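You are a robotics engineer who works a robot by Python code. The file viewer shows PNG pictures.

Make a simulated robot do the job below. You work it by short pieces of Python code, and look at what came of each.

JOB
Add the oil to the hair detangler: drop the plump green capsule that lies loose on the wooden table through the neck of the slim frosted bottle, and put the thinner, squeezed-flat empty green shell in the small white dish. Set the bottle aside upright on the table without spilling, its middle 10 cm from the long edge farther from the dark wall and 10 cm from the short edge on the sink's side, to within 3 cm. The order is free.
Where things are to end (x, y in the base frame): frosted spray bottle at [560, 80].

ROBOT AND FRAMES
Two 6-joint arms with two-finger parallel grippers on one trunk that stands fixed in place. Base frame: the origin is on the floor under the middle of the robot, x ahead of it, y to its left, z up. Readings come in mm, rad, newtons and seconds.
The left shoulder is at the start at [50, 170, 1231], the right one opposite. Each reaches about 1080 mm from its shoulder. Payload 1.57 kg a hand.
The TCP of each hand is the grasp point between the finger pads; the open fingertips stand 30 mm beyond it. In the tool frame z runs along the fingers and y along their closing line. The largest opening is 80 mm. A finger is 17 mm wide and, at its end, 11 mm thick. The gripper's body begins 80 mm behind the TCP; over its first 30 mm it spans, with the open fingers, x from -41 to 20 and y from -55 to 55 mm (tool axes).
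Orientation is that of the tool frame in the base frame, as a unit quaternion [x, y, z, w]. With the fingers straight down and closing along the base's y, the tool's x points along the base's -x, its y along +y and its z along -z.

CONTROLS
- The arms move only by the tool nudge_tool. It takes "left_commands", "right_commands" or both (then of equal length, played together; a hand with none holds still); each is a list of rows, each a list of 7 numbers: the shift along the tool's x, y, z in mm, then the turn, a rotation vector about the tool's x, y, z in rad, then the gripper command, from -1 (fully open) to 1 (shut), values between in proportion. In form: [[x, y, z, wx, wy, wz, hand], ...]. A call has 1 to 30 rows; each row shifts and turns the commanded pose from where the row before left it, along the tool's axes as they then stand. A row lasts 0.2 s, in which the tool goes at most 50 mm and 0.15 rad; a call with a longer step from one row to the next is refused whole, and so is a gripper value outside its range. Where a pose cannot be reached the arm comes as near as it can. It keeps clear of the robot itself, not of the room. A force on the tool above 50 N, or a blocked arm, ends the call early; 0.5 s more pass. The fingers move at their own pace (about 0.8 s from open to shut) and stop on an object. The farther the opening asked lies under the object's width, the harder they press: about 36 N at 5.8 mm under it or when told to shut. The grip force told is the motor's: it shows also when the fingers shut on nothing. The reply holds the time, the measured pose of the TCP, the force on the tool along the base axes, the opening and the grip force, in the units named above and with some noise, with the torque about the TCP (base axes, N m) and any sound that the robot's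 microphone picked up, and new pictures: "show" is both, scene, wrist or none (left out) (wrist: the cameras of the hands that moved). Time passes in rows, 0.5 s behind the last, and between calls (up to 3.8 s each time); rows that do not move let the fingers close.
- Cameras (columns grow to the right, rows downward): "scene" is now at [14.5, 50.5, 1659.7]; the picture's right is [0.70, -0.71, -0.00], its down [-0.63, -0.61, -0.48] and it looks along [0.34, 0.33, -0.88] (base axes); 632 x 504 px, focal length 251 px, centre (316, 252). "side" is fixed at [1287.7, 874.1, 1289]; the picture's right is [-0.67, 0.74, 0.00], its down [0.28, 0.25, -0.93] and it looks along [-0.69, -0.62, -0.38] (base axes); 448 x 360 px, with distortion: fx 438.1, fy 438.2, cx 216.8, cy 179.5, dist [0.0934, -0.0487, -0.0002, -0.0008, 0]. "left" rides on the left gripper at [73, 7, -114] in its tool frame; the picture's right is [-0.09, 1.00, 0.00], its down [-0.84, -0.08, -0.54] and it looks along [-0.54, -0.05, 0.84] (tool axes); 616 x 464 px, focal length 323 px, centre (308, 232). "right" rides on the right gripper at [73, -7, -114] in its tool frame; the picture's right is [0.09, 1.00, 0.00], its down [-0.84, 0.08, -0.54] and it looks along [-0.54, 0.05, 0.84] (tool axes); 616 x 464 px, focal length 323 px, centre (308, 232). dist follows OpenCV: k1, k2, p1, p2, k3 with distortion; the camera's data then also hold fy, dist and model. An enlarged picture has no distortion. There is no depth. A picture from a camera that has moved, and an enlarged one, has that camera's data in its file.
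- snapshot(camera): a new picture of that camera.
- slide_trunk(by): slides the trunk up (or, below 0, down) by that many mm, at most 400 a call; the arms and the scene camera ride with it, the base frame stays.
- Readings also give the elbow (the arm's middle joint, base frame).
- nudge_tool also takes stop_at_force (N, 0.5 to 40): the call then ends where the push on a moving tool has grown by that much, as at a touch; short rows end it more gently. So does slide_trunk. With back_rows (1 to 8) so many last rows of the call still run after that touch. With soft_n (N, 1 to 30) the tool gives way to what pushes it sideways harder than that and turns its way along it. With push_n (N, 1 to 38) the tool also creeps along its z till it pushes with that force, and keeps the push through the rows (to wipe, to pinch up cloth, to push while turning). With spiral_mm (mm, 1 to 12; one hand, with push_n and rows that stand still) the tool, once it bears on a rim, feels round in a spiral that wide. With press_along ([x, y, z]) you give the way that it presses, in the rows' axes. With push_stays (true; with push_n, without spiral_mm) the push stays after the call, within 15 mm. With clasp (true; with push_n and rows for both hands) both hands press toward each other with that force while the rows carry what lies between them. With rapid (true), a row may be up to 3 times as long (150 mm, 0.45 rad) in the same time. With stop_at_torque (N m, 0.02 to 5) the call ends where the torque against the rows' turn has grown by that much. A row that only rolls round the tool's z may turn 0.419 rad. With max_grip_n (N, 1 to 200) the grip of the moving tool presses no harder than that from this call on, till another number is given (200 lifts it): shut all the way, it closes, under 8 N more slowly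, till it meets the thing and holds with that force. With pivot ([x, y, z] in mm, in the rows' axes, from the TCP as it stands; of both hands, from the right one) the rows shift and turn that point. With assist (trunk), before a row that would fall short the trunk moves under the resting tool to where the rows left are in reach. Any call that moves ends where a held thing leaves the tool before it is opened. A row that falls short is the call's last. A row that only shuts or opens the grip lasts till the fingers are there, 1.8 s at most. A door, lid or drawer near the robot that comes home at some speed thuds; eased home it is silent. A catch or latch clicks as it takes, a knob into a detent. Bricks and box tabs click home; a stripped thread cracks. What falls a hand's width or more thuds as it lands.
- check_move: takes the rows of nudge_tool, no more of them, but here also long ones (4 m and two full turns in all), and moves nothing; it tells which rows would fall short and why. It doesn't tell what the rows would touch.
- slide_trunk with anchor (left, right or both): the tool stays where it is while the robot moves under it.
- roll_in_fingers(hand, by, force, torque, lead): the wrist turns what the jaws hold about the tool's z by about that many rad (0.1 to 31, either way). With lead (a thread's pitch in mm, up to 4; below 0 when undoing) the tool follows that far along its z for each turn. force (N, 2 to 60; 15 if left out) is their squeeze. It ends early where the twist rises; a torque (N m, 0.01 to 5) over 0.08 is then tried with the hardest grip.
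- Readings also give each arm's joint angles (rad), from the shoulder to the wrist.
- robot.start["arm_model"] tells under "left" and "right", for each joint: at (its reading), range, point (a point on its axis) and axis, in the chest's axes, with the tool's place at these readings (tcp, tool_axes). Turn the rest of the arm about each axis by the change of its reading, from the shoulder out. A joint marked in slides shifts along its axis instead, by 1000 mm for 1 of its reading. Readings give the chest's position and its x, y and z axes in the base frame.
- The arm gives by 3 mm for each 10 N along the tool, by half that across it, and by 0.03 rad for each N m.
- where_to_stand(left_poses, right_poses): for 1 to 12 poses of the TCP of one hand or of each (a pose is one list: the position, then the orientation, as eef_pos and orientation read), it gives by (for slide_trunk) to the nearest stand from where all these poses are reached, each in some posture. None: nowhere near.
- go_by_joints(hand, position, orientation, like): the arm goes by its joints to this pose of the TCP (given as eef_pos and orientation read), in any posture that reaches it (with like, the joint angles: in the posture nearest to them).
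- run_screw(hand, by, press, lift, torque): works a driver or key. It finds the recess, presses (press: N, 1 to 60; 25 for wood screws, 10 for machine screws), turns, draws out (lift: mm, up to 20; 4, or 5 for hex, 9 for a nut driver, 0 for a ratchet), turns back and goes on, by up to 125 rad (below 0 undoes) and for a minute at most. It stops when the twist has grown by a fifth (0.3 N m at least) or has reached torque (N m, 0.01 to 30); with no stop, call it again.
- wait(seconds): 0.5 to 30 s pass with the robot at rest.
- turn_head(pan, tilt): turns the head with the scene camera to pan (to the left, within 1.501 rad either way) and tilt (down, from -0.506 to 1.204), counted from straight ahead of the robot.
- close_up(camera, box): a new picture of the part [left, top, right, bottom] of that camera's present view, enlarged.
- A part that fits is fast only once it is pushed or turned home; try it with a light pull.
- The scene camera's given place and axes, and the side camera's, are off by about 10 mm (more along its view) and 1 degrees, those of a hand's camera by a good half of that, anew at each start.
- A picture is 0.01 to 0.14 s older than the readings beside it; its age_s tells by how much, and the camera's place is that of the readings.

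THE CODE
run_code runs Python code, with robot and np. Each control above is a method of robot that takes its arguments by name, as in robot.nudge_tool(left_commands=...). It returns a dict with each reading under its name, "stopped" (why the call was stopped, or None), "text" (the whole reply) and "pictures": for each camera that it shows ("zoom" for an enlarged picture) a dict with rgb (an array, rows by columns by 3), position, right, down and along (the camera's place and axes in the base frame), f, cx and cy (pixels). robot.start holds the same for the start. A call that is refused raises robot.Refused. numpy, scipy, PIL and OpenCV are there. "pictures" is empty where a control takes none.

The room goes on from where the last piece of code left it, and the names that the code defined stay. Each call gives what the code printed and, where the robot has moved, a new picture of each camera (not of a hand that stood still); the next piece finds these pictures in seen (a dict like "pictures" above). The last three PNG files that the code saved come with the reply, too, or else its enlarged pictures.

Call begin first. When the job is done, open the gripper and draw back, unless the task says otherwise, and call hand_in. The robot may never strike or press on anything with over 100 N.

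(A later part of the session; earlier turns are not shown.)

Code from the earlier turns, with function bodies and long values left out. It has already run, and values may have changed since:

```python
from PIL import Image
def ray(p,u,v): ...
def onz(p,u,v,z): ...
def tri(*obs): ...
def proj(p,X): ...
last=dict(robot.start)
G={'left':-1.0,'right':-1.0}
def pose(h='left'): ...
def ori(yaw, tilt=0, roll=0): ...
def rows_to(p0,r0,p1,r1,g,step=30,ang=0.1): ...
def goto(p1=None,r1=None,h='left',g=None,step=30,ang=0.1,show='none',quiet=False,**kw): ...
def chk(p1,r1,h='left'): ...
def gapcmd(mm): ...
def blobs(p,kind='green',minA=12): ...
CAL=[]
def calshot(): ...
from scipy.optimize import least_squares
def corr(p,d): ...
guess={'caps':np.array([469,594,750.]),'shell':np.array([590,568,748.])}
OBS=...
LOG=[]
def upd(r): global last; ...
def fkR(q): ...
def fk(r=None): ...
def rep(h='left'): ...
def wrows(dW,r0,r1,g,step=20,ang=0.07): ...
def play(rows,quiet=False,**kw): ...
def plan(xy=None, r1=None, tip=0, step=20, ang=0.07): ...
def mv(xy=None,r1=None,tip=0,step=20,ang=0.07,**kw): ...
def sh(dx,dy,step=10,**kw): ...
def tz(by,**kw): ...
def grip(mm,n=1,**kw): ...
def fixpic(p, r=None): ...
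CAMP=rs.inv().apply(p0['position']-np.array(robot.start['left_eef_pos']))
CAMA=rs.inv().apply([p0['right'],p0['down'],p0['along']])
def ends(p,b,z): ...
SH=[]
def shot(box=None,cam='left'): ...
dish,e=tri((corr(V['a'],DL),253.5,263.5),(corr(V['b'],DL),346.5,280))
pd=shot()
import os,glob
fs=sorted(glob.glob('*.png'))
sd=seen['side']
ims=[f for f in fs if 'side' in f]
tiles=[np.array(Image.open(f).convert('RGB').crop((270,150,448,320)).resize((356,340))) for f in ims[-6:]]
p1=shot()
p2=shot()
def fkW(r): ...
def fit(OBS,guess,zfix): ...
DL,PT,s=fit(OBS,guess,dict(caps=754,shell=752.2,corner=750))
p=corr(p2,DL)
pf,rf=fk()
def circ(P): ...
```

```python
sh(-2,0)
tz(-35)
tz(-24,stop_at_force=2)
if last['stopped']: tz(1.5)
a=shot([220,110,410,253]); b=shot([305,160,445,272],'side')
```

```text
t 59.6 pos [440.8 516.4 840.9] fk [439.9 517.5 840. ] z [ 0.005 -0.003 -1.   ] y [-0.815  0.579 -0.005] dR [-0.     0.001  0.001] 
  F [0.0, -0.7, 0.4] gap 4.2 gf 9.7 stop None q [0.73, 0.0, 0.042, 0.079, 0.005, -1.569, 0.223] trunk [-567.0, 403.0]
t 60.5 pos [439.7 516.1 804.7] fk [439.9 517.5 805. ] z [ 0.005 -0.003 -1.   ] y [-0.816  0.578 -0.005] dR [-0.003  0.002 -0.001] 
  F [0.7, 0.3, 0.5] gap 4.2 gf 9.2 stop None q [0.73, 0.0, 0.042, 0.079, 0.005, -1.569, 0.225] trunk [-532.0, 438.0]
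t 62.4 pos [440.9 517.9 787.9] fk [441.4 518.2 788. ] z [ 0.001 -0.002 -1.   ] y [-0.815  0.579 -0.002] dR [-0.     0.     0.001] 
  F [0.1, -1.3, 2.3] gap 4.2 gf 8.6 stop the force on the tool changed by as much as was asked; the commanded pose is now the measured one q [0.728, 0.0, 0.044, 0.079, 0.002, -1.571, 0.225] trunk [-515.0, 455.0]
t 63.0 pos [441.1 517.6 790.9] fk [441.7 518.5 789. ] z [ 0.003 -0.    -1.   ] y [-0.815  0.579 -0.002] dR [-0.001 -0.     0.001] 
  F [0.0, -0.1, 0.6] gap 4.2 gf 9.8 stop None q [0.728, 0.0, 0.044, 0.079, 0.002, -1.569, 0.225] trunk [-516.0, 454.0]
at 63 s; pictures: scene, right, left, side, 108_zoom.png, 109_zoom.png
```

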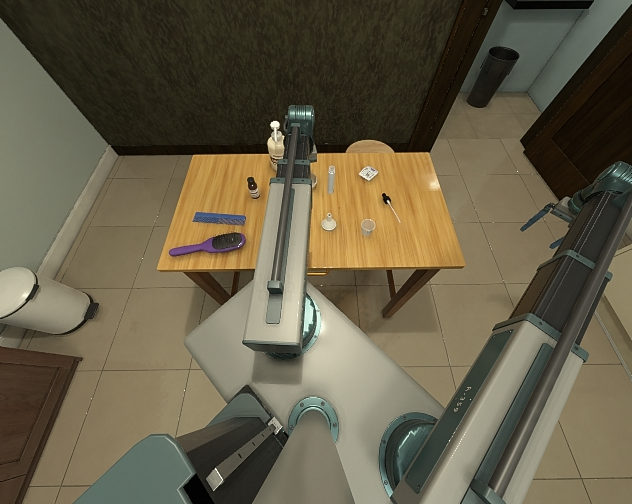

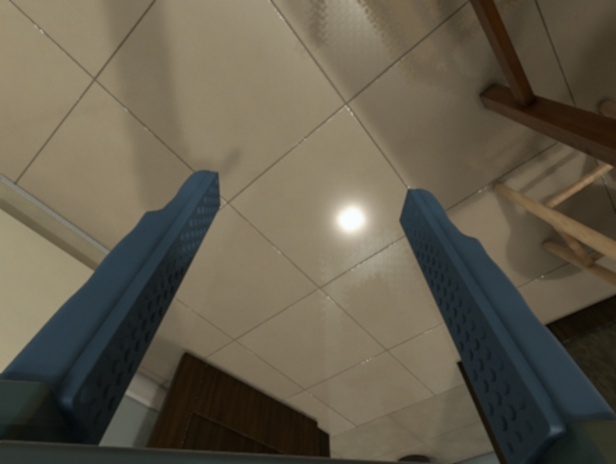

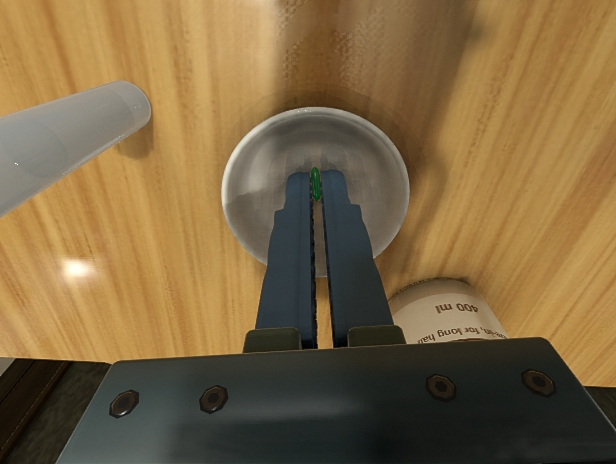

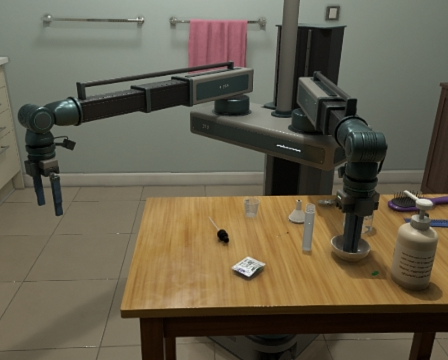

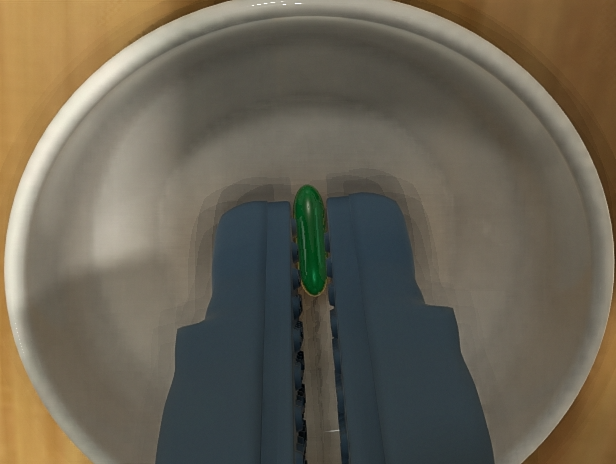

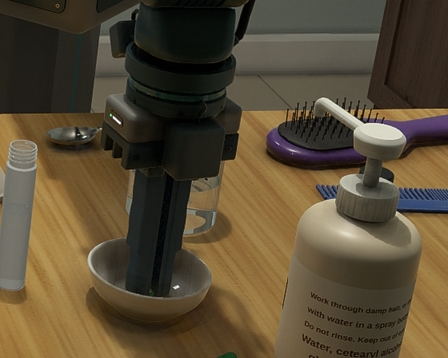

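```python
grip(11,n=2)
upd(robot.wait(seconds=0.5))
tz(25)
a=shot([220,80,410,223])
tz(170)
mv([520,570],ori(20))
grip(20)
c1=shot()
```

```text
t 64.0 pos [441.2 517.3 790.8] fk [441.7 518.5 789. ] z [ 0.003 -0.    -1.   ] y [-0.816  0.578 -0.002] dR [ 0.     0.003 -0.001] 
  F [-0.7, 0.2, 0.3] gap 11.0 gf 0.1 stop None q [0.728, 0.0, 0.044, 0.079, 0.002, -1.569, 0.227] trunk [-516.0, 454.0]
t 65.5 pos [441.3 517.6 813.1] fk [442.4 519.2 814. ] z [ 0.003 -0.    -1.   ] y [-0.816  0.578 -0.002] dR [ 0.     0.003 -0.001] 
  F [1.5, 0.6, -0.4] gap 11.0 gf 0.1 stop None q [0.728, 0.0, 0.044, 0.08, 0.002, -1.569, 0.227] trunk [-541.0, 429.0]
t 67.8 pos [442.4 517.8 985.2] fk [442.4 519.2 984. ] z [ 0.003 -0.    -1.   ] y [-0.816  0.578 -0.002] dR [ 0.     0.003 -0.001] 
  F [-0.1, 0.6, 0.2] gap 11.0 gf 0.1 stop None q [0.728, 0.0, 0.044, 0.08, 0.002, -1.569, 0.227] trunk [-711.0, 259.0]
t 70.4 pos [520.3 569.7 983.7] fk [517.8 568.9 984. ] z [ 0.001  0.005 -1.   ] y [-0.345  0.939  0.004] dR [-0. -0. -0.] 
  F [0.0, -0.5, 0.2] gap 11.0 gf 0.0 stop None q [0.705, 0.0, 0.089, 0.124, -0.003, -1.567, -0.353] trunk [-711.0, 259.0]
t 71.2 pos [520.5 569.6 983.7] fk [521.6 570.5 984. ] z [ 0.001  0.005 -1.   ] y [-0.343  0.939  0.004] dR [-0.001  0.002  0.002] 
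  F [0.3, 0.0, 0.0] gap 19.8 gf 0.0 stop None q [0.703, 0.0, 0.091, 0.126, -0.003, -1.567, -0.353] trunk [-711.0, 259.0]
at 71 s; pictures: scene, right, left, side, 114_zoom.png
```

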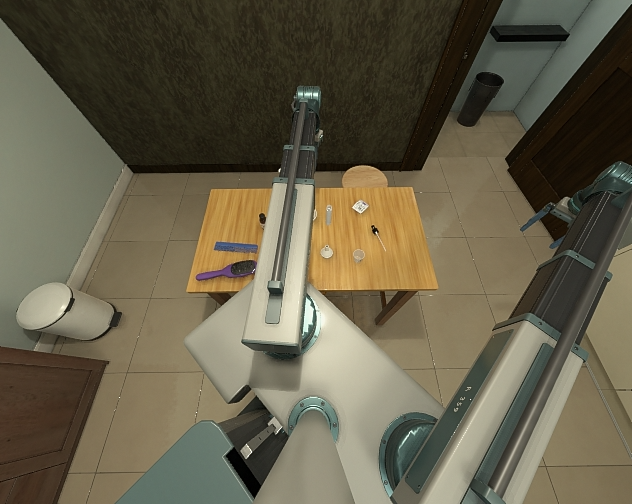

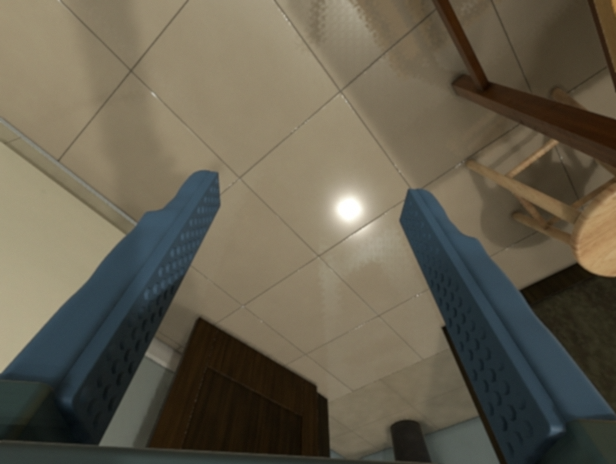

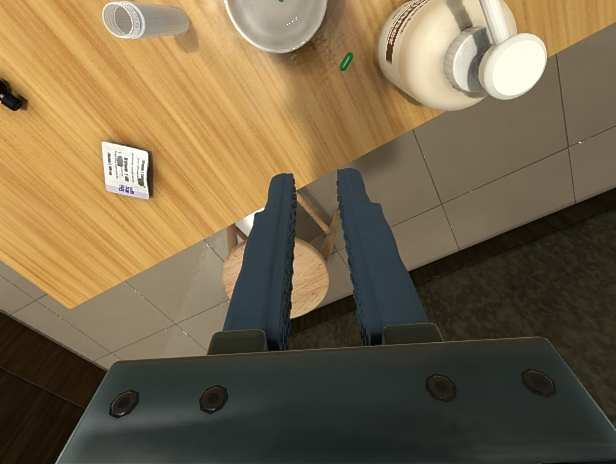

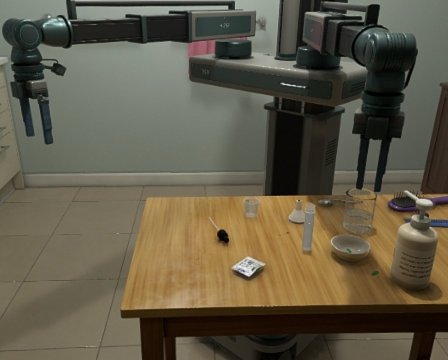

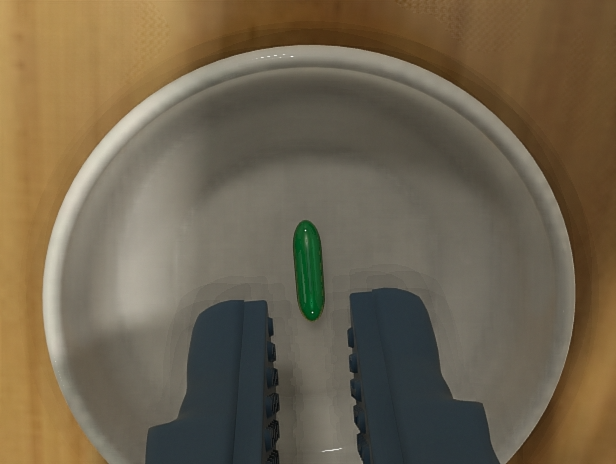

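```python
c2=shot([300,10,420,100])
for b in blobs(corr(c2,DL),minA=200): print(ends(corr(c2,DL),b,754))
p=corr(c1,DL)
print([onz(p,u,v,755) for u,v in [(377,48),(380,28),(381,68)]])
print('pump axis',PT['pump'])
q=corr(p1,DL); print([onz(q,u,v,752) for u,v in [(431,238),(436,214),(460,192),(492,187)]], circ([onz(q,u,v,752) for u,v in [(431,238),(436,214),(460,192),(492,187)]]))
print('nozzle',*tri((corr(CAL[6],DL),552,128),(corr(CAL[0],DL),583,163),(corr(CAL[4],DL),612,102)))
for t in (-30,-35,-40):
    rows=plan([472+30,594-9],ori(-17,t),tip=30,step=50,ang=0.15)
    print(t,robot.check_move(left_commands=rows)['text'])
```

```text
(array([475.642, 595.285]), np.float64(-16.222632072468517), np.float64(18.061238174976495), np.float64(7.48781240479309))
[array([456.477, 619.473, 755.   ]), array([440.726, 615.926, 755.   ]), array([471.296, 629.858, 755.   ])]
pump axis [442.388 652.032 930.313]
[array([473.397, 638.144, 752.   ]), array([460.172, 620.599, 752.   ]), array([438.122, 614.836, 752.   ]), array([418.485, 625.711, 752.   ])] (array([442.397, 646.94 ]), np.float64(32.09173125962804))
nozzle [397.876 603.831 914.321] [0.579 2.056 1.483]
-30 every row is in reach
-35 every row is in reach
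-40 every row is in reach
at 71 s; pictures: scene, side, 120_zoom.png
```

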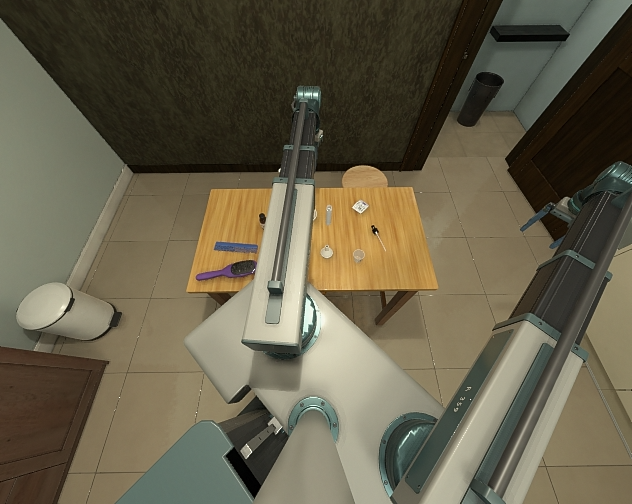

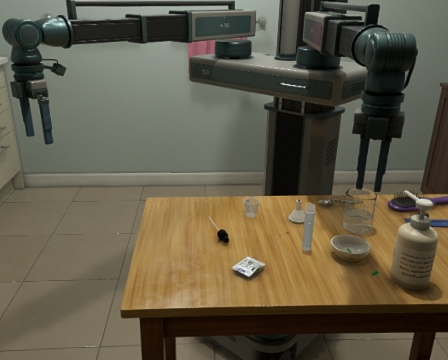

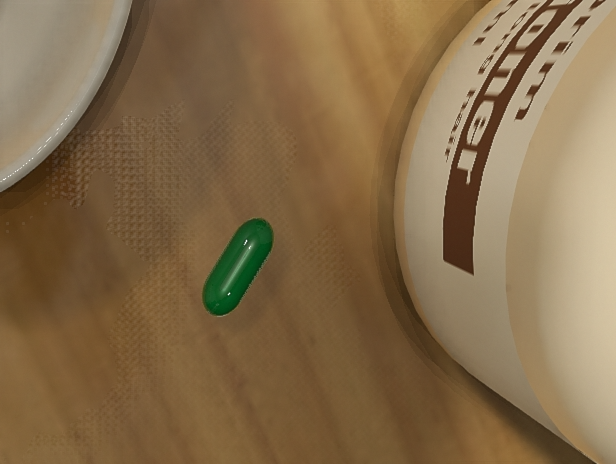

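```python
cap=np.array([473,594.5,753.8]); ya=-16.5
A=np.array([np.cos(np.radians(ya)),np.sin(np.radians(ya)),0]); S=np.array([-A[1],A[0],0])
Rp=ori(ya,-32)
def est():
    p,_=pose(); pf,rf=fk(); 
    e=0.7*p+0.3*pf; e[2]=0.3*p[2]+0.7*pf[2]
    return e,rf
def fixpic(p,r=None):
    pf,rf=est(); q=dict(p)
    q['position']=pf+rf.apply(CAMP); q['right'],q['down'],q['along']=rf.apply(CAMA)
    return q
def tip():
    e,rf=est(); return e+rf.apply([0,0,30])
mv(cap+25*A,Rp,tip=30)
print('tip',tip())
CP=[]
tz(-110); CP.append(shot())
tz(-50); CP.append(shot()); print('tip',tip())
for p in CP:
    for b in blobs(p,minA=30): print(b['c'],ends(corr(p,DL),b,753.8))
```

```text
t 74.3 pos [ 510.   581.  1018.3] fk [ 510.4  581.3 1016.8] z [-0.505  0.146 -0.851] y [ 0.285  0.958 -0.005] dR [0.001 0.    0.001] 
  F [0.8, 0.2, 0.6] gap 19.8 gf 0.0 stop None q [0.586, 0.0, 0.126, 0.159, -0.44, -1.918, -0.955] trunk [-711.0, 259.0]
tip [494.959 585.467 991.75 ]
t 76.0 pos [508.4 580.6 907.5] fk [509.  582.3 907.1] z [-0.508  0.145 -0.849] y [ 0.282  0.959 -0.005] dR [ 0.001 -0.    -0.   ] 
  F [0.5, 0.5, 0.2] gap 19.8 gf 0.0 stop None q [0.588, 0.0, 0.126, 0.159, -0.442, -1.92, -0.955] trunk [-601.0, 369.0]
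t 77.0 pos [510.2 581.1 856.2] fk [509.8 581.4 857.1] z [-0.507  0.146 -0.849] y [ 0.284  0.959 -0.005] dR [0.001 0.004 0.002] 
  F [-0.2, -0.1, -0.2] gap 19.8 gf 0.1 stop None q [0.586, 0.0, 0.126, 0.159, -0.442, -1.92, -0.955] trunk [-551.0, 419.0]
tip [494.874 585.55  831.381]
[318.475 180.546] (array([476.051, 593.578]), np.float64(-17.60283926032139), np.float64(17.358320522384645), np.float64(6.758986594190787))
[224.321 173.462] (array([439.703, 514.306]), np.float64(56.236243541846804), np.float64(17.617713932275024), np.float64(4.9706236773506305))
[317.649 170.408] (array([476.971, 593.693]), np.float64(-17.664417038402696), np.float64(17.434946095478892), np.float64(7.0207572176336726))
[203.331 161.636] (array([439.95 , 513.933]), np.float64(55.358784402178166), np.float64(18.457099092095746), np.float64(5.020037605434169))
at 77 s; pictures: scene, right, left, side
```

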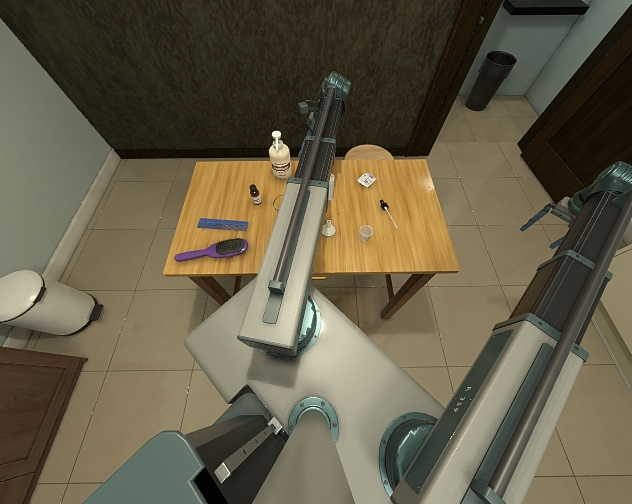

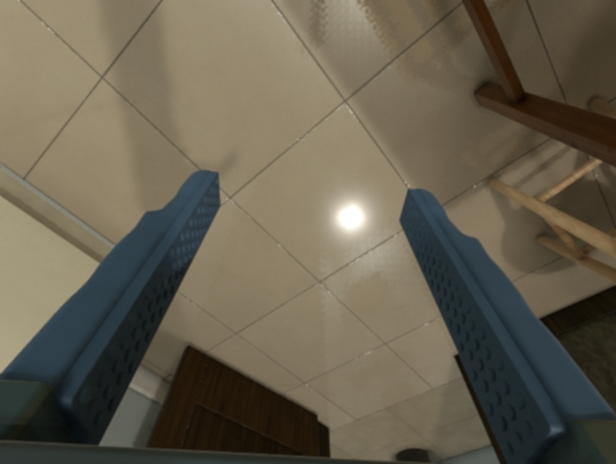

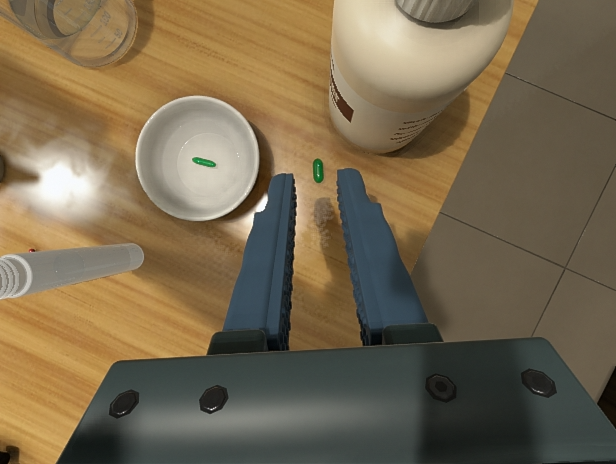

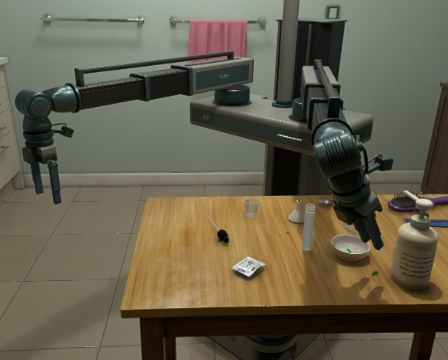

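```python
tz(-58); CP.append(shot([250,110,390,215])); print('tip',tip())
for p in CP+[c2]:
    b=min(blobs(p,minA=30),key=lambda b:np.linalg.norm(b['c']-proj(corr(p,DL),cap)))
    OBS.append((p,'caps',b['c']))
OBS.append((c1,'neck',(119,19.5))); OBS.append((c1,'pump',(514,67))); OBS.append((c1,'corner',(74,308)))
DL,PT,s=fit(OBS,guess,dict(caps=753.8,shell=752.2,corner=750))
print(s.fun.round(1))
for b in blobs(CP[-1],minA=300): print(b['c'],ends(corr(CP[-1],DL),b,753.8))
e,rf=est(); p=corr(CP[-1],DL)
print([proj(p,e+rf.apply([x,y,30])) for x in (8.5,-8.5) for y in (-10,10)])
b=shot([335,225,415,289],'side')
```

```text
t 78.2 pos [509.4 580.9 799.7] fk [509.8 581.4 799.1] z [-0.507  0.146 -0.849] y [ 0.284  0.959 -0.005] dR [-0.001 -0.     0.002] 
  F [-0.9, 0.1, 0.5] gap 19.8 gf 0.1 stop None q [0.586, 0.0, 0.126, 0.159, -0.442, -1.92, -0.955] trunk [-493.0, 477.0]
tip [494.314 585.41  773.831]
d [-5.082  7.726 -2.884] [-0.74   9.185 -9.545] rms 1.1523444692208291
caps [474.069 593.265 753.537]
shell [595.133 568.923 752.08 ]
neck [484.795 434.07  860.531]
pin [452.529 359.555 752.893]
pump [445.644 649.98  929.504]
corner [905.463 297.314 749.927]
[ 0.9  0.8  0.8  1.   0.8 -0.3  0.4  0.4  0.5  0.4 -0.4 -0.3 -1.3  0.7  0.8 -1.   0.3 -0.9  0.7 -0.5  0.9 -0.7  0.4 -0.7 -0.4 -0.4 -0.4  0.5 -1.1
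  1.2  0.6  0.6  0.3  0.7  1.   1.1 -0.6  1.1 -0.3  2.8 -2.  -1.2  0.1  1.1 -0.1  0.1  0.1 -0.4  0.2  0.3  1.1  3.2 -0.5 -0.7 -0.5 -0.1 -1.9  0.3
  1.7  0.5  1.3 -1.2  0.3  0.1 -0.6 -0.4 -0.5 -0.1 -0.2 -0.7  0.1  1.4 -1.1  2.4  4.2  0.3  0.3 -0.2 -0.4 -1.3 -0.1 -2.5 -0.8 -2.4 -1.4 -1.3  0.1
 -1.6 -4.   0.5 -0.5 -0.2 -0.1 -0.6  0.9 -0.3 -0.   0.5 -0.6]
[292.73  197.832] (array([475.476, 592.804]), np.float64(-17.290836190494236), np.float64(18.354869860121596), np.float64(7.657088628788983))
[array([193.435, 273.832]), array([371.409, 259.827]), array([208.354, 407.926]), array([376.642, 395.305])]
at 78 s; pictures: scene, right, left, side, 132_zoom.png, 133_zoom.png
```

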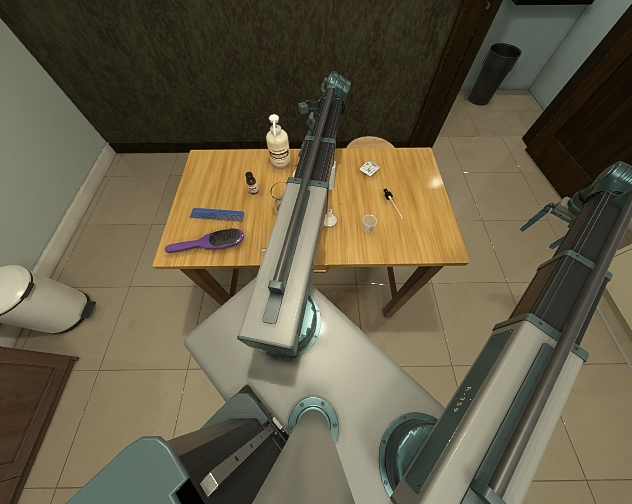

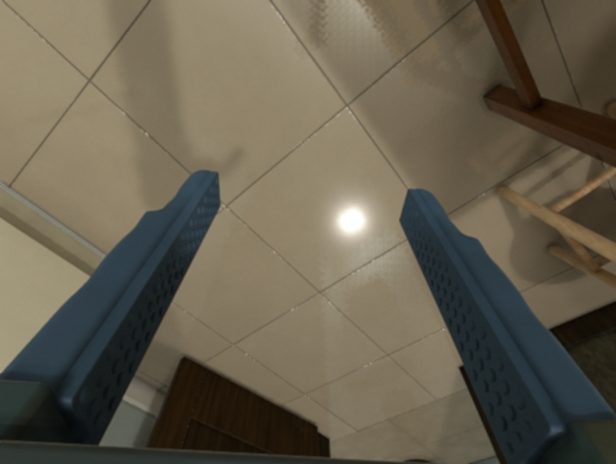

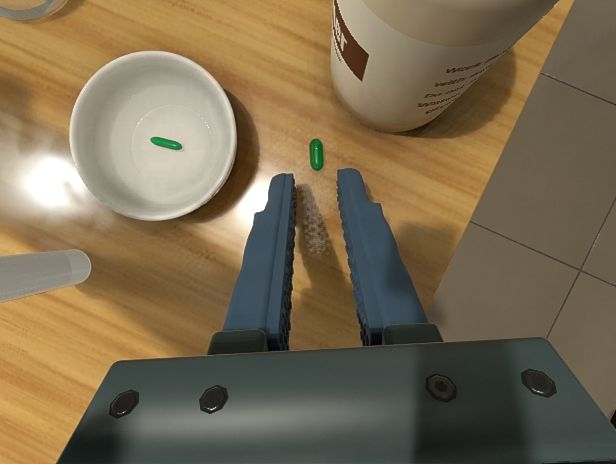

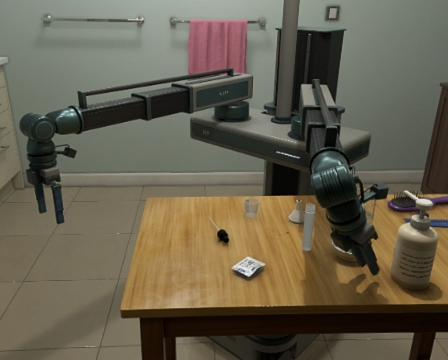

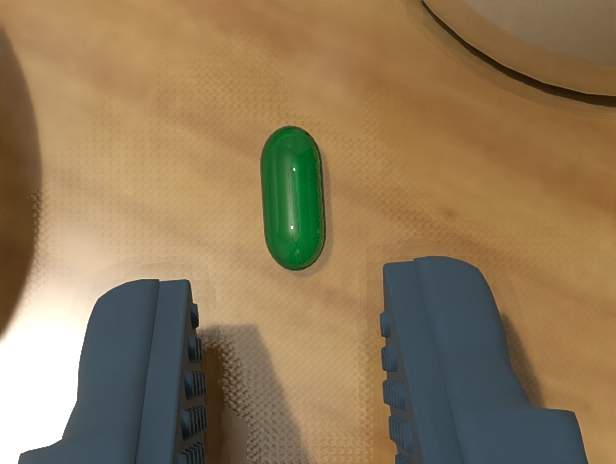

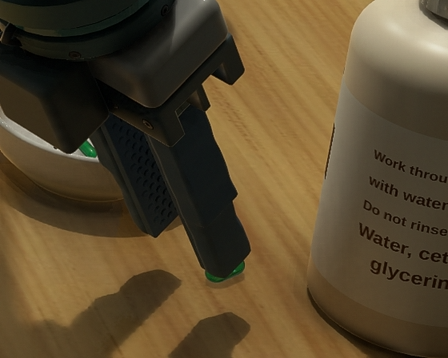

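```python
grip(17)
d=-19.5*A+1.4*S
sh(d[0],d[1],step=5); print('tip',tip())
tz(-10); print('tip',tip())
p=shot([250,130,390,235])
for b in blobs(p,minA=300): 
    c=ends(corr(p,DL),b,753.8)[0]; dd=np.r_[c,0]-tip(); print(b['c'],c,'a',dd@A,'s',dd@S)
b=shot([345,235,405,283],'side')
```

```text
t 78.8 pos [509.6 580.7 799.8] fk [509.5 581.1 799.3] z [-0.509  0.144 -0.849] y [ 0.283  0.959 -0.007] dR [-0.001 -0.001 -0.001] 
  F [0.5, 0.3, 0.6] gap 17.0 gf 0.0 stop None q [0.586, 0.0, 0.126, 0.159, -0.442, -1.922, -0.955] trunk [-493.0, 477.0]
t 80.1 pos [491.6 588.3 799.2] fk [491.5 588.8 798.9] z [-0.506  0.144 -0.851] y [ 0.282  0.959 -0.006] dR [-0.001  0.    -0.002] 
  F [-0.1, 1.1, -0.6] gap 17.0 gf 0.1 stop None q [0.611, 0.0, 0.12, 0.154, -0.447, -1.909, -0.976] trunk [-493.0, 477.0]
tip [476.411 592.755 773.437]
t 80.9 pos [491.4 587.9 789.1] fk [491.9 587.9 789.2] z [-0.508  0.145 -0.849] y [ 0.283  0.959 -0.006] dR [-0.001 -0.    -0.001] 
  F [0.0, 0.2, -0.5] gap 17.0 gf 0.0 stop None q [0.609, 0.0, 0.12, 0.154, -0.449, -1.911, -0.976] trunk [-483.0, 487.0]
tip [476.305 592.248 763.668]
[293.611 244.06 ] [474.923 593.364] a -1.6418010638266127 s 0.6780047404187193
at 81 s; pictures: scene, right, left, side, 138_zoom.png, 139_zoom.png
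```

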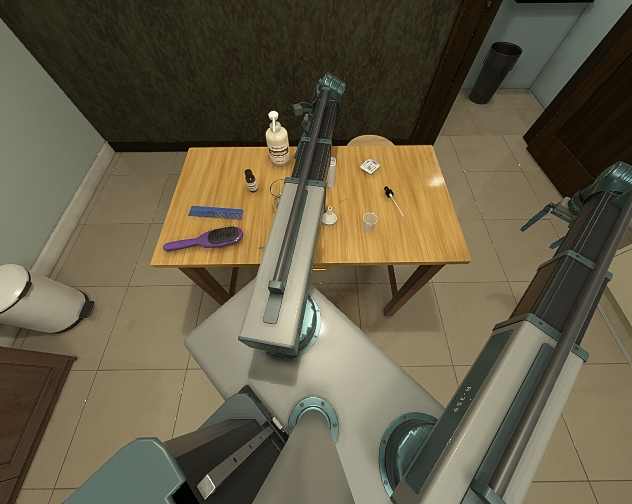

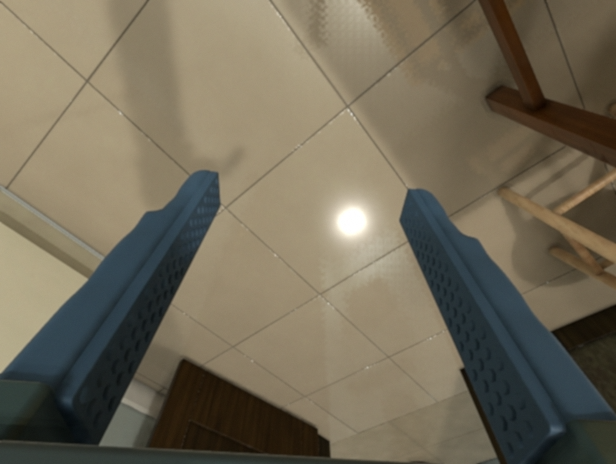

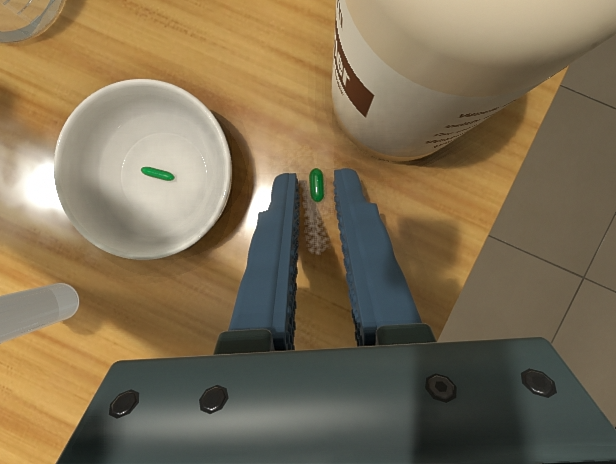

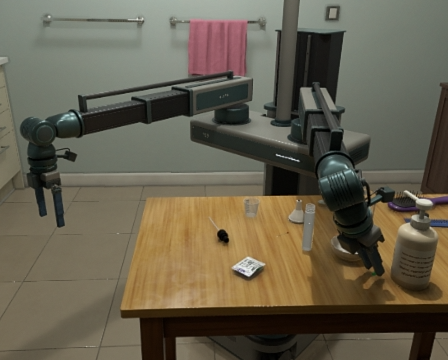

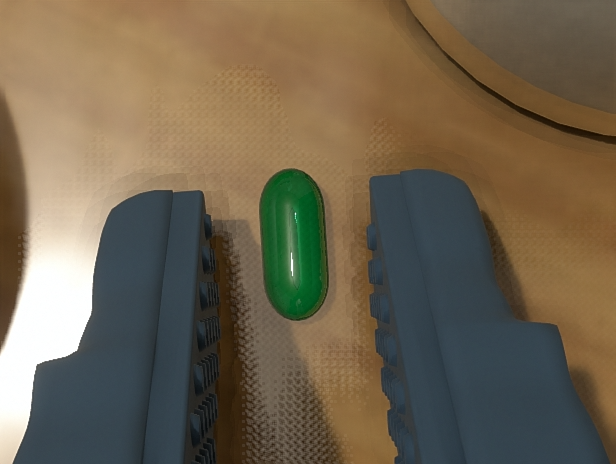

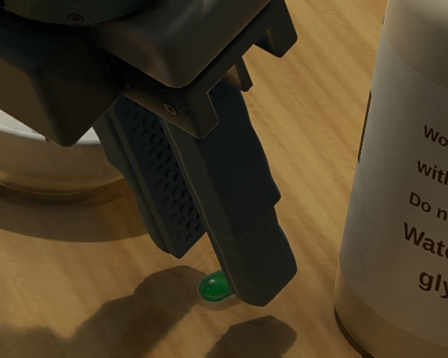

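```python
d=-2*A+0.4*S
sh(d[0],d[1]); print('tip',tip())
tz(-13,stop_at_force=2.5); print('tip',tip())
p=shot([250,130,390,235])
for b in blobs(p,minA=300): 
    c=ends(corr(p,DL),b,753.8)[0]; dd=np.r_[c,0]-tip(); print(b['c'],c,'a',dd@A,'s',dd@S)
b=shot([345,235,405,283],'side')
```

```text
t 81.5 pos [490.8 588.4 789.7] fk [490.4 588.7 789.1] z [-0.507  0.146 -0.849] y [ 0.284  0.959 -0.005] dR [-0.002  0.005  0.003] 
  F [-0.3, -0.1, 0.1] gap 17.0 gf 0.1 stop None q [0.611, 0.0, 0.119, 0.154, -0.45, -1.909, -0.979] trunk [-483.0, 487.0]
tip [475.465 592.854 763.813]
t 82.9 pos [489.8 588.1 779.3] fk [489.9 588.7 779.4] z [-0.51   0.146 -0.848] y [ 0.282  0.959 -0.004] dR [-0.001  0.002 -0.003] 
  F [1.1, 0.5, 1.8] gap 17.1 gf 0.3 stop the force on the tool changed by as much as was asked; the commanded pose is now the measured one q [0.611, 0.0, 0.119, 0.154, -0.452, -1.911, -0.977] trunk [-473.0, 497.0]
tip [474.539 592.65  753.955]
[294.395 254.239] [475.474 593.162] a 0.7507696581506682 s 0.7561608757766427
at 83 s; pictures: scene, right, left, side, 143_zoom.png, 144_zoom.png
```

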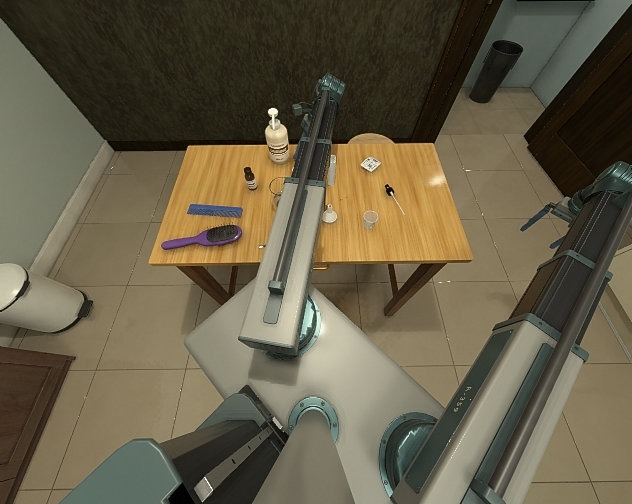

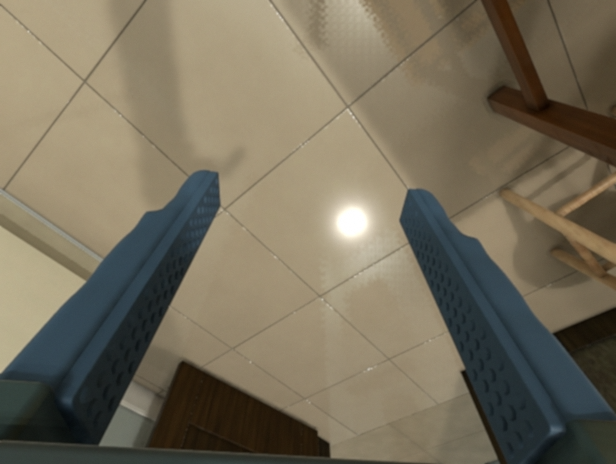

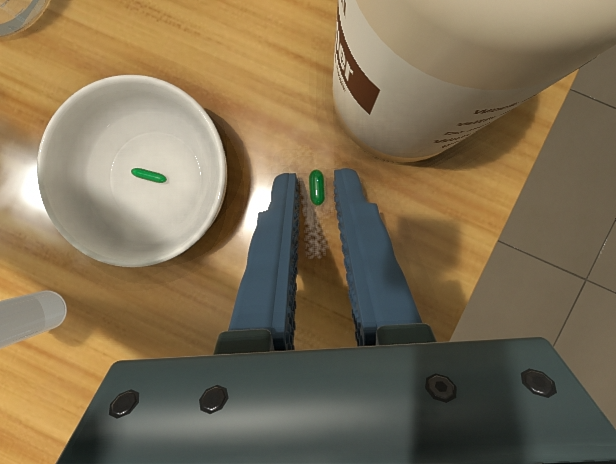

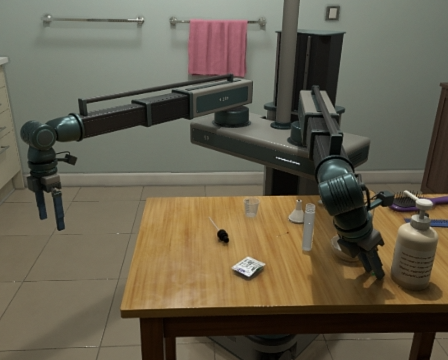

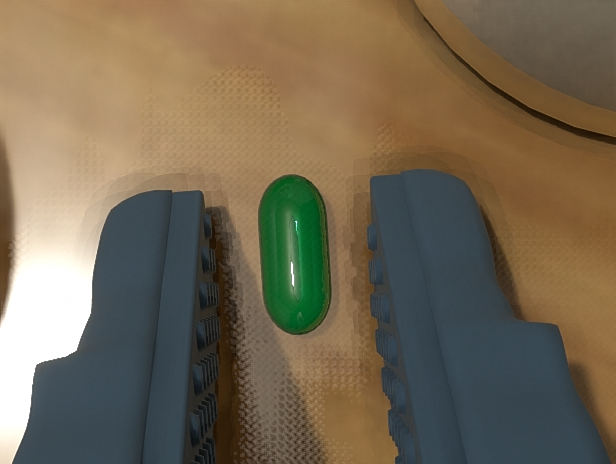

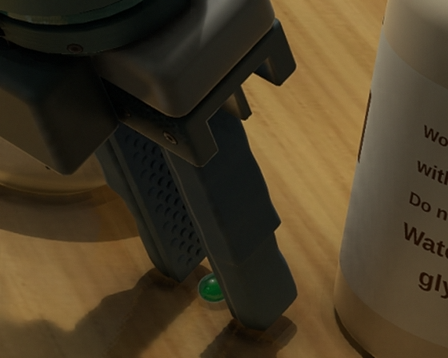

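```python
tz(0.5)
grip(3,n=3,max_grip_n=5)
upd(robot.wait(seconds=0.8)); rep()
p=shot([250,130,390,235])
tz(15)
pc=shot([265,145,370,224])
b=shot([345,235,405,283],'side')
```

```text
t 83.4 pos [489.8 588.1 779.3] fk [490.2 589.  780.3] z [-0.508  0.147 -0.849] y [ 0.283  0.959 -0.003] dR [-0.001  0.001  0.002] 
  F [0.7, 1.0, 3.4] gap 17.1 gf 0.0 stop None q [0.611, 0.0, 0.119, 0.154, -0.452, -1.909, -0.977] trunk [-474.0, 496.0]
t 86.0 pos [490.3 588.5 780.9] fk [489.1 587.7 780.6] z [-0.509  0.152 -0.847] y [0.285 0.959 0.   ] dR [-0.001  0.003  0.001] 
  F [-0.1, 0.0, 0.1] gap 7.3 gf 6.3 stop None q [0.609, 0.0, 0.119, 0.152, -0.456, -1.908, -0.977] trunk [-474.0, 496.0]
t 86.8 pos [490.3 588.5 780.9] fk [489.  587.6 780.7] z [-0.51   0.151 -0.847] y [ 0.285  0.959 -0.001] dR [-0.001  0.002  0.001] 
  F [-0.1, 0.3, 0.7] gap 7.3 gf 6.2 stop None q [0.609, 0.0, 0.119, 0.152, -0.456, -1.909, -0.977] trunk [-474.0, 496.0]
t 87.6 pos [490.4 587.8 795.8] fk [488.5 588.3 795.4] z [-0.508  0.149 -0.848] y [ 0.282  0.959 -0.001] dR [-0.002  0.001  0.001] 
  F [0.1, 1.5, 0.6] gap 7.3 gf 5.2 stop None q [0.611, 0.0, 0.119, 0.152, -0.454, -1.908, -0.976] trunk [-489.0, 481.0]
at 88 s; pictures: scene, right, left, side, 149_zoom.png, 151_zoom.png, 152_zoom.png
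```

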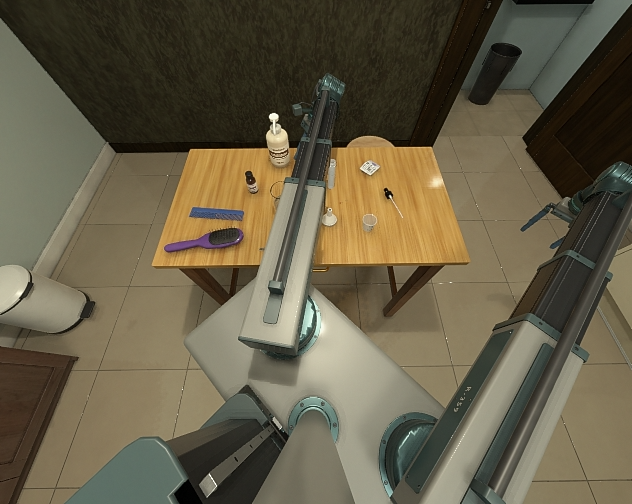

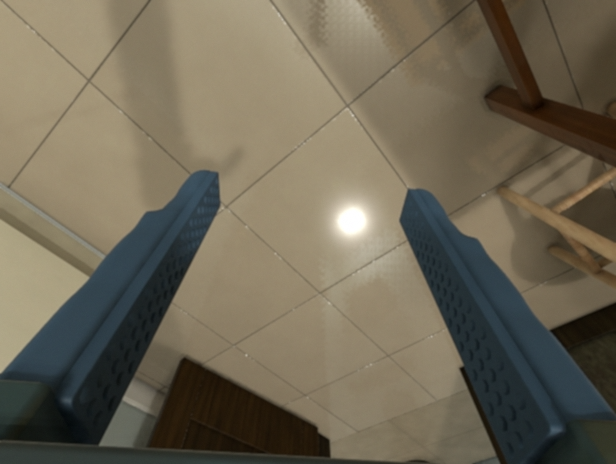

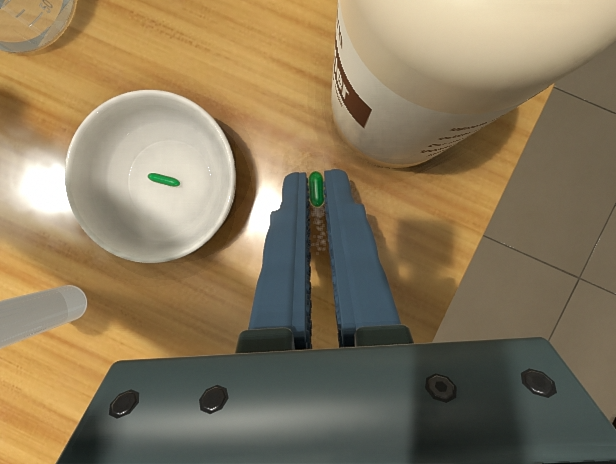

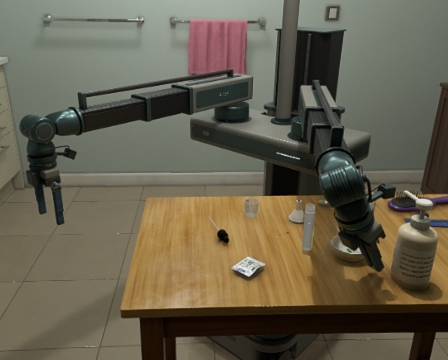

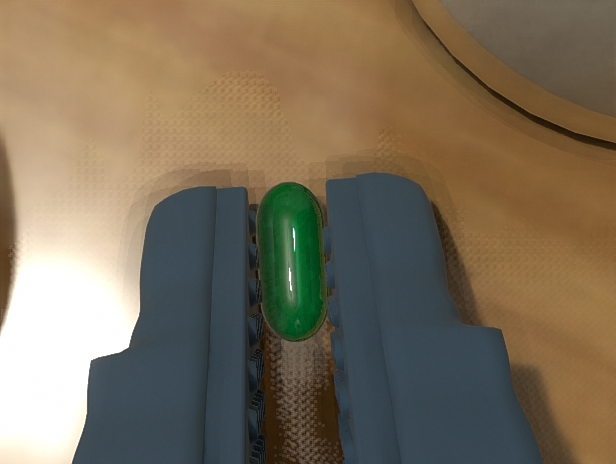

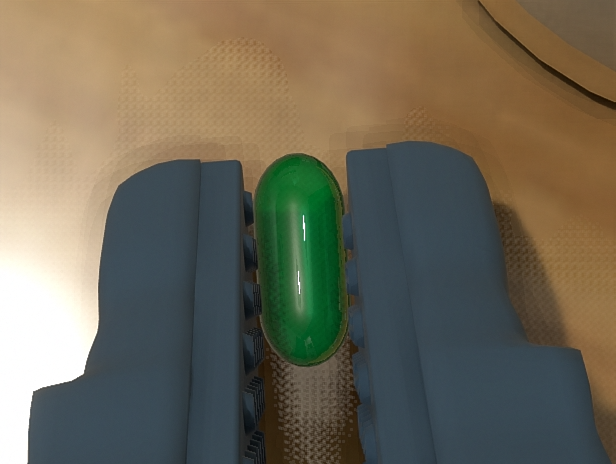

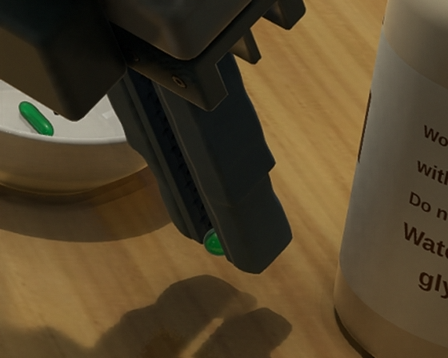

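```python
d=30*A
sh(d[0],d[1],step=8)
tz(175)
def mvw(W,r1,step=20,ang=0.07,check=False):
    rows=wrows(np.array(W,float)-fkW(last)[:2],fk()[1],r1,G['left'],step,ang)
    if check: print(robot.check_move(left_commands=rows[:30])['text']); return
    return play(rows)
mvw([610,430],ori(30,0))
mvw([605,280],ori(112,0))
mvw([590,215],ori(112,58),check=True)
pc2=shot([265,145,370,224])
```

```text
t 88.8 pos [517.6 579.6 795.8] fk [518.1 581.  795.1] z [-0.506  0.15  -0.849] y [0.283 0.959 0.   ] dR [-0.001  0.001 -0.001] 
  F [-0.2, -0.5, 0.3] gap 7.3 gf 6.0 stop None q [0.578, 0.0, 0.129, 0.162, -0.442, -1.92, -0.944] trunk [-489.0, 481.0]
t 91.3 pos [518.2 579.8 970.1] fk [517.9 580.2 970.2] z [-0.507  0.146 -0.849] y [ 0.283  0.959 -0.004] dR [-0.001  0.    -0.001] 
  F [0.5, -0.1, -0.1] gap 7.3 gf 6.4 stop None q [0.578, 0.0, 0.129, 0.162, -0.44, -1.923, -0.946] trunk [-664.0, 306.0]
t 94.6 pos [610.3 429.3 936.8] fk [611.4 430.1 937. ] z [ 0.005 -0.001 -1.   ] y [-0.499  0.867 -0.003] dR [-0.002  0.002 -0.   ] 
  F [0.2, 0.2, -0.1] gap 7.3 gf 6.3 stop None q [0.435, 0.0, 0.093, 0.124, 0.003, -1.567, 0.087] trunk [-664.0, 306.0]
t 99.2 pos [603.7 279.1 937.1] fk [600.8 278.3 937. ] z [-0.007 -0.003 -1.   ] y [-0.925 -0.379  0.007] dR [-0.001  0.001 -0.002] 
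  F [0.5, 0.5, 0.5] gap 7.3 gf 6.0 stop None q [0.195, 0.0, 0.066, 0.096, 0.002, -1.578, 1.765] trunk [-664.0, 306.0]
every row is in reach
at 99 s; pictures: scene, right, left, side, 159_zoom.png
```

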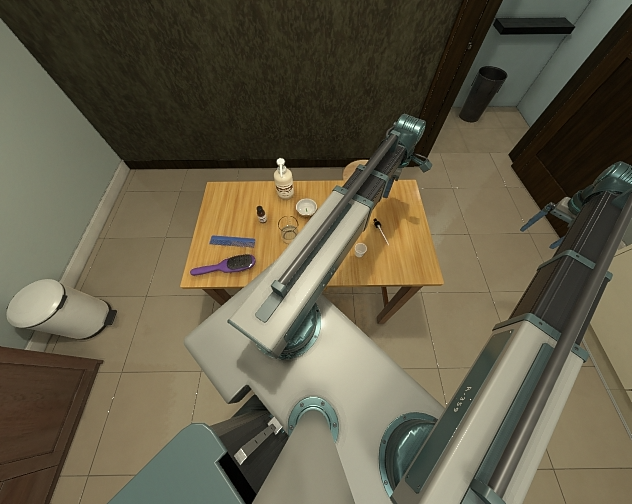

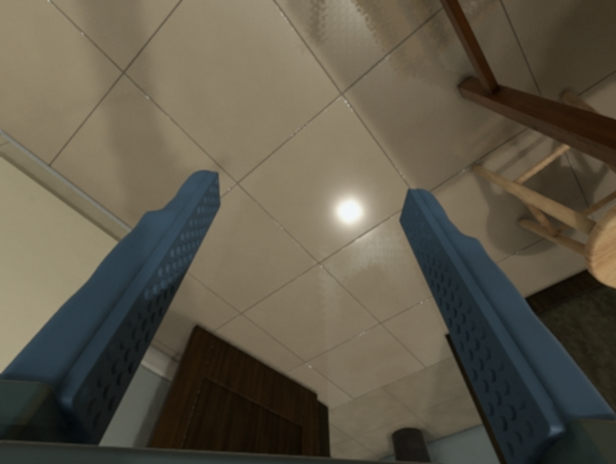

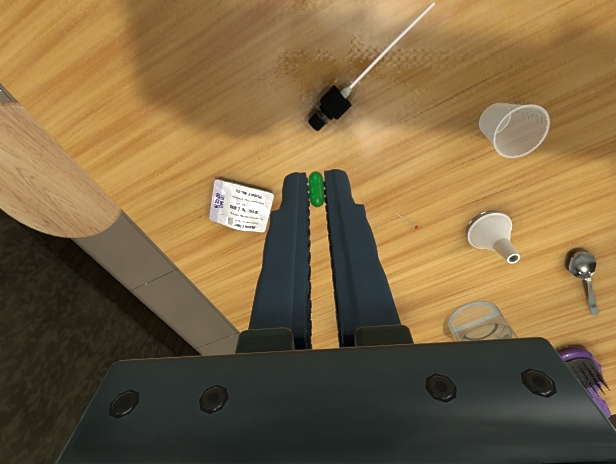

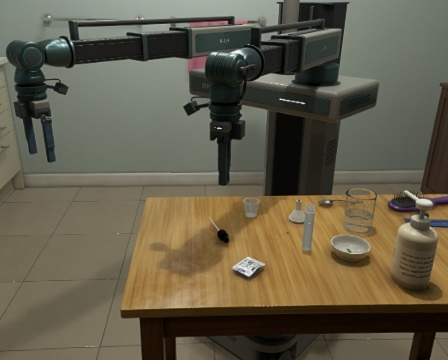

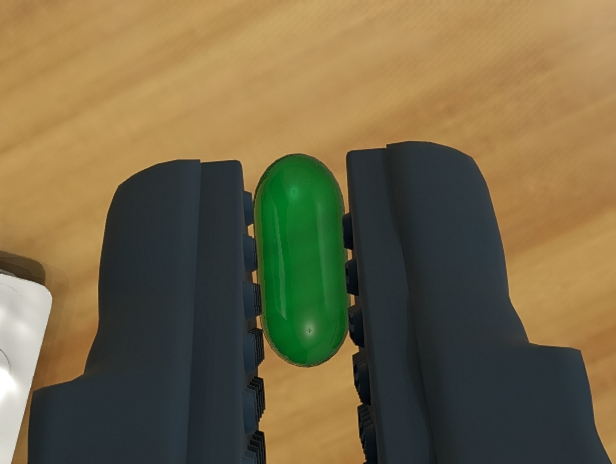

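```python
mvw([585,205],ori(112,58)); print('tip',tip())
NK=[]
def neckshot(X=None,half=45):
    X=PT['neck'] if X is None else X
    u,v=proj(corr(shot(),DL),X); u=np.clip(u,half,616-half); v=np.clip(v,half*.75,464-half*.75)
    p=shot([int(u-half),int(v-half*.75),int(u+half),int(v+half*.75)]); NK.append(p); return p
tz(-55); neckshot(); print('tip',tip())
tz(-60); neckshot(); print('tip',tip())
sd1=shot([275,150,355,230],'side')
```

```text
t 102.6 pos [ 518.4  378.3 1040.7] fk [ 516.3  378.2 1040.7] z [-0.316  0.788 -0.528] y [-0.926 -0.376 -0.008] dR [ 0.002  0.003 -0.001] 
  F [0.5, -0.3, -0.2] gap 7.3 gf 6.0 stop None q [0.065, 0.0, 0.054, 0.082, -0.991, -1.838, 1.751] trunk [-664.0, 306.0]
tip [ 508.285  401.923 1024.882]
t 103.9 pos [518.7 376.9 986.3] fk [516.3 377.1 985.6] z [-0.316  0.788 -0.529] y [-0.926 -0.377 -0.007] dR [ 0.002  0.002 -0.002] 
  F [0.4, 0.2, 0.5] gap 7.3 gf 6.7 stop None q [0.063, 0.0, 0.054, 0.082, -0.99, -1.84, 1.752] trunk [-609.0, 361.0]
tip [508.488 400.578 969.967]
t 105.1 pos [518.7 378.6 926.2] fk [516.3 378.1 925.6] z [-0.316  0.788 -0.529] y [-0.926 -0.376 -0.007] dR [-0.     0.001 -0.   ] 
  F [0.6, 1.3, -0.1] gap 7.3 gf 6.0 stop None q [0.065, 0.0, 0.054, 0.082, -0.99, -1.838, 1.751] trunk [-549.0, 421.0]
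tip [508.498 402.083 909.884]
at 105 s; pictures: scene, right, left, side, 164_zoom.png, 167_zoom.png, 168_zoom.png
```

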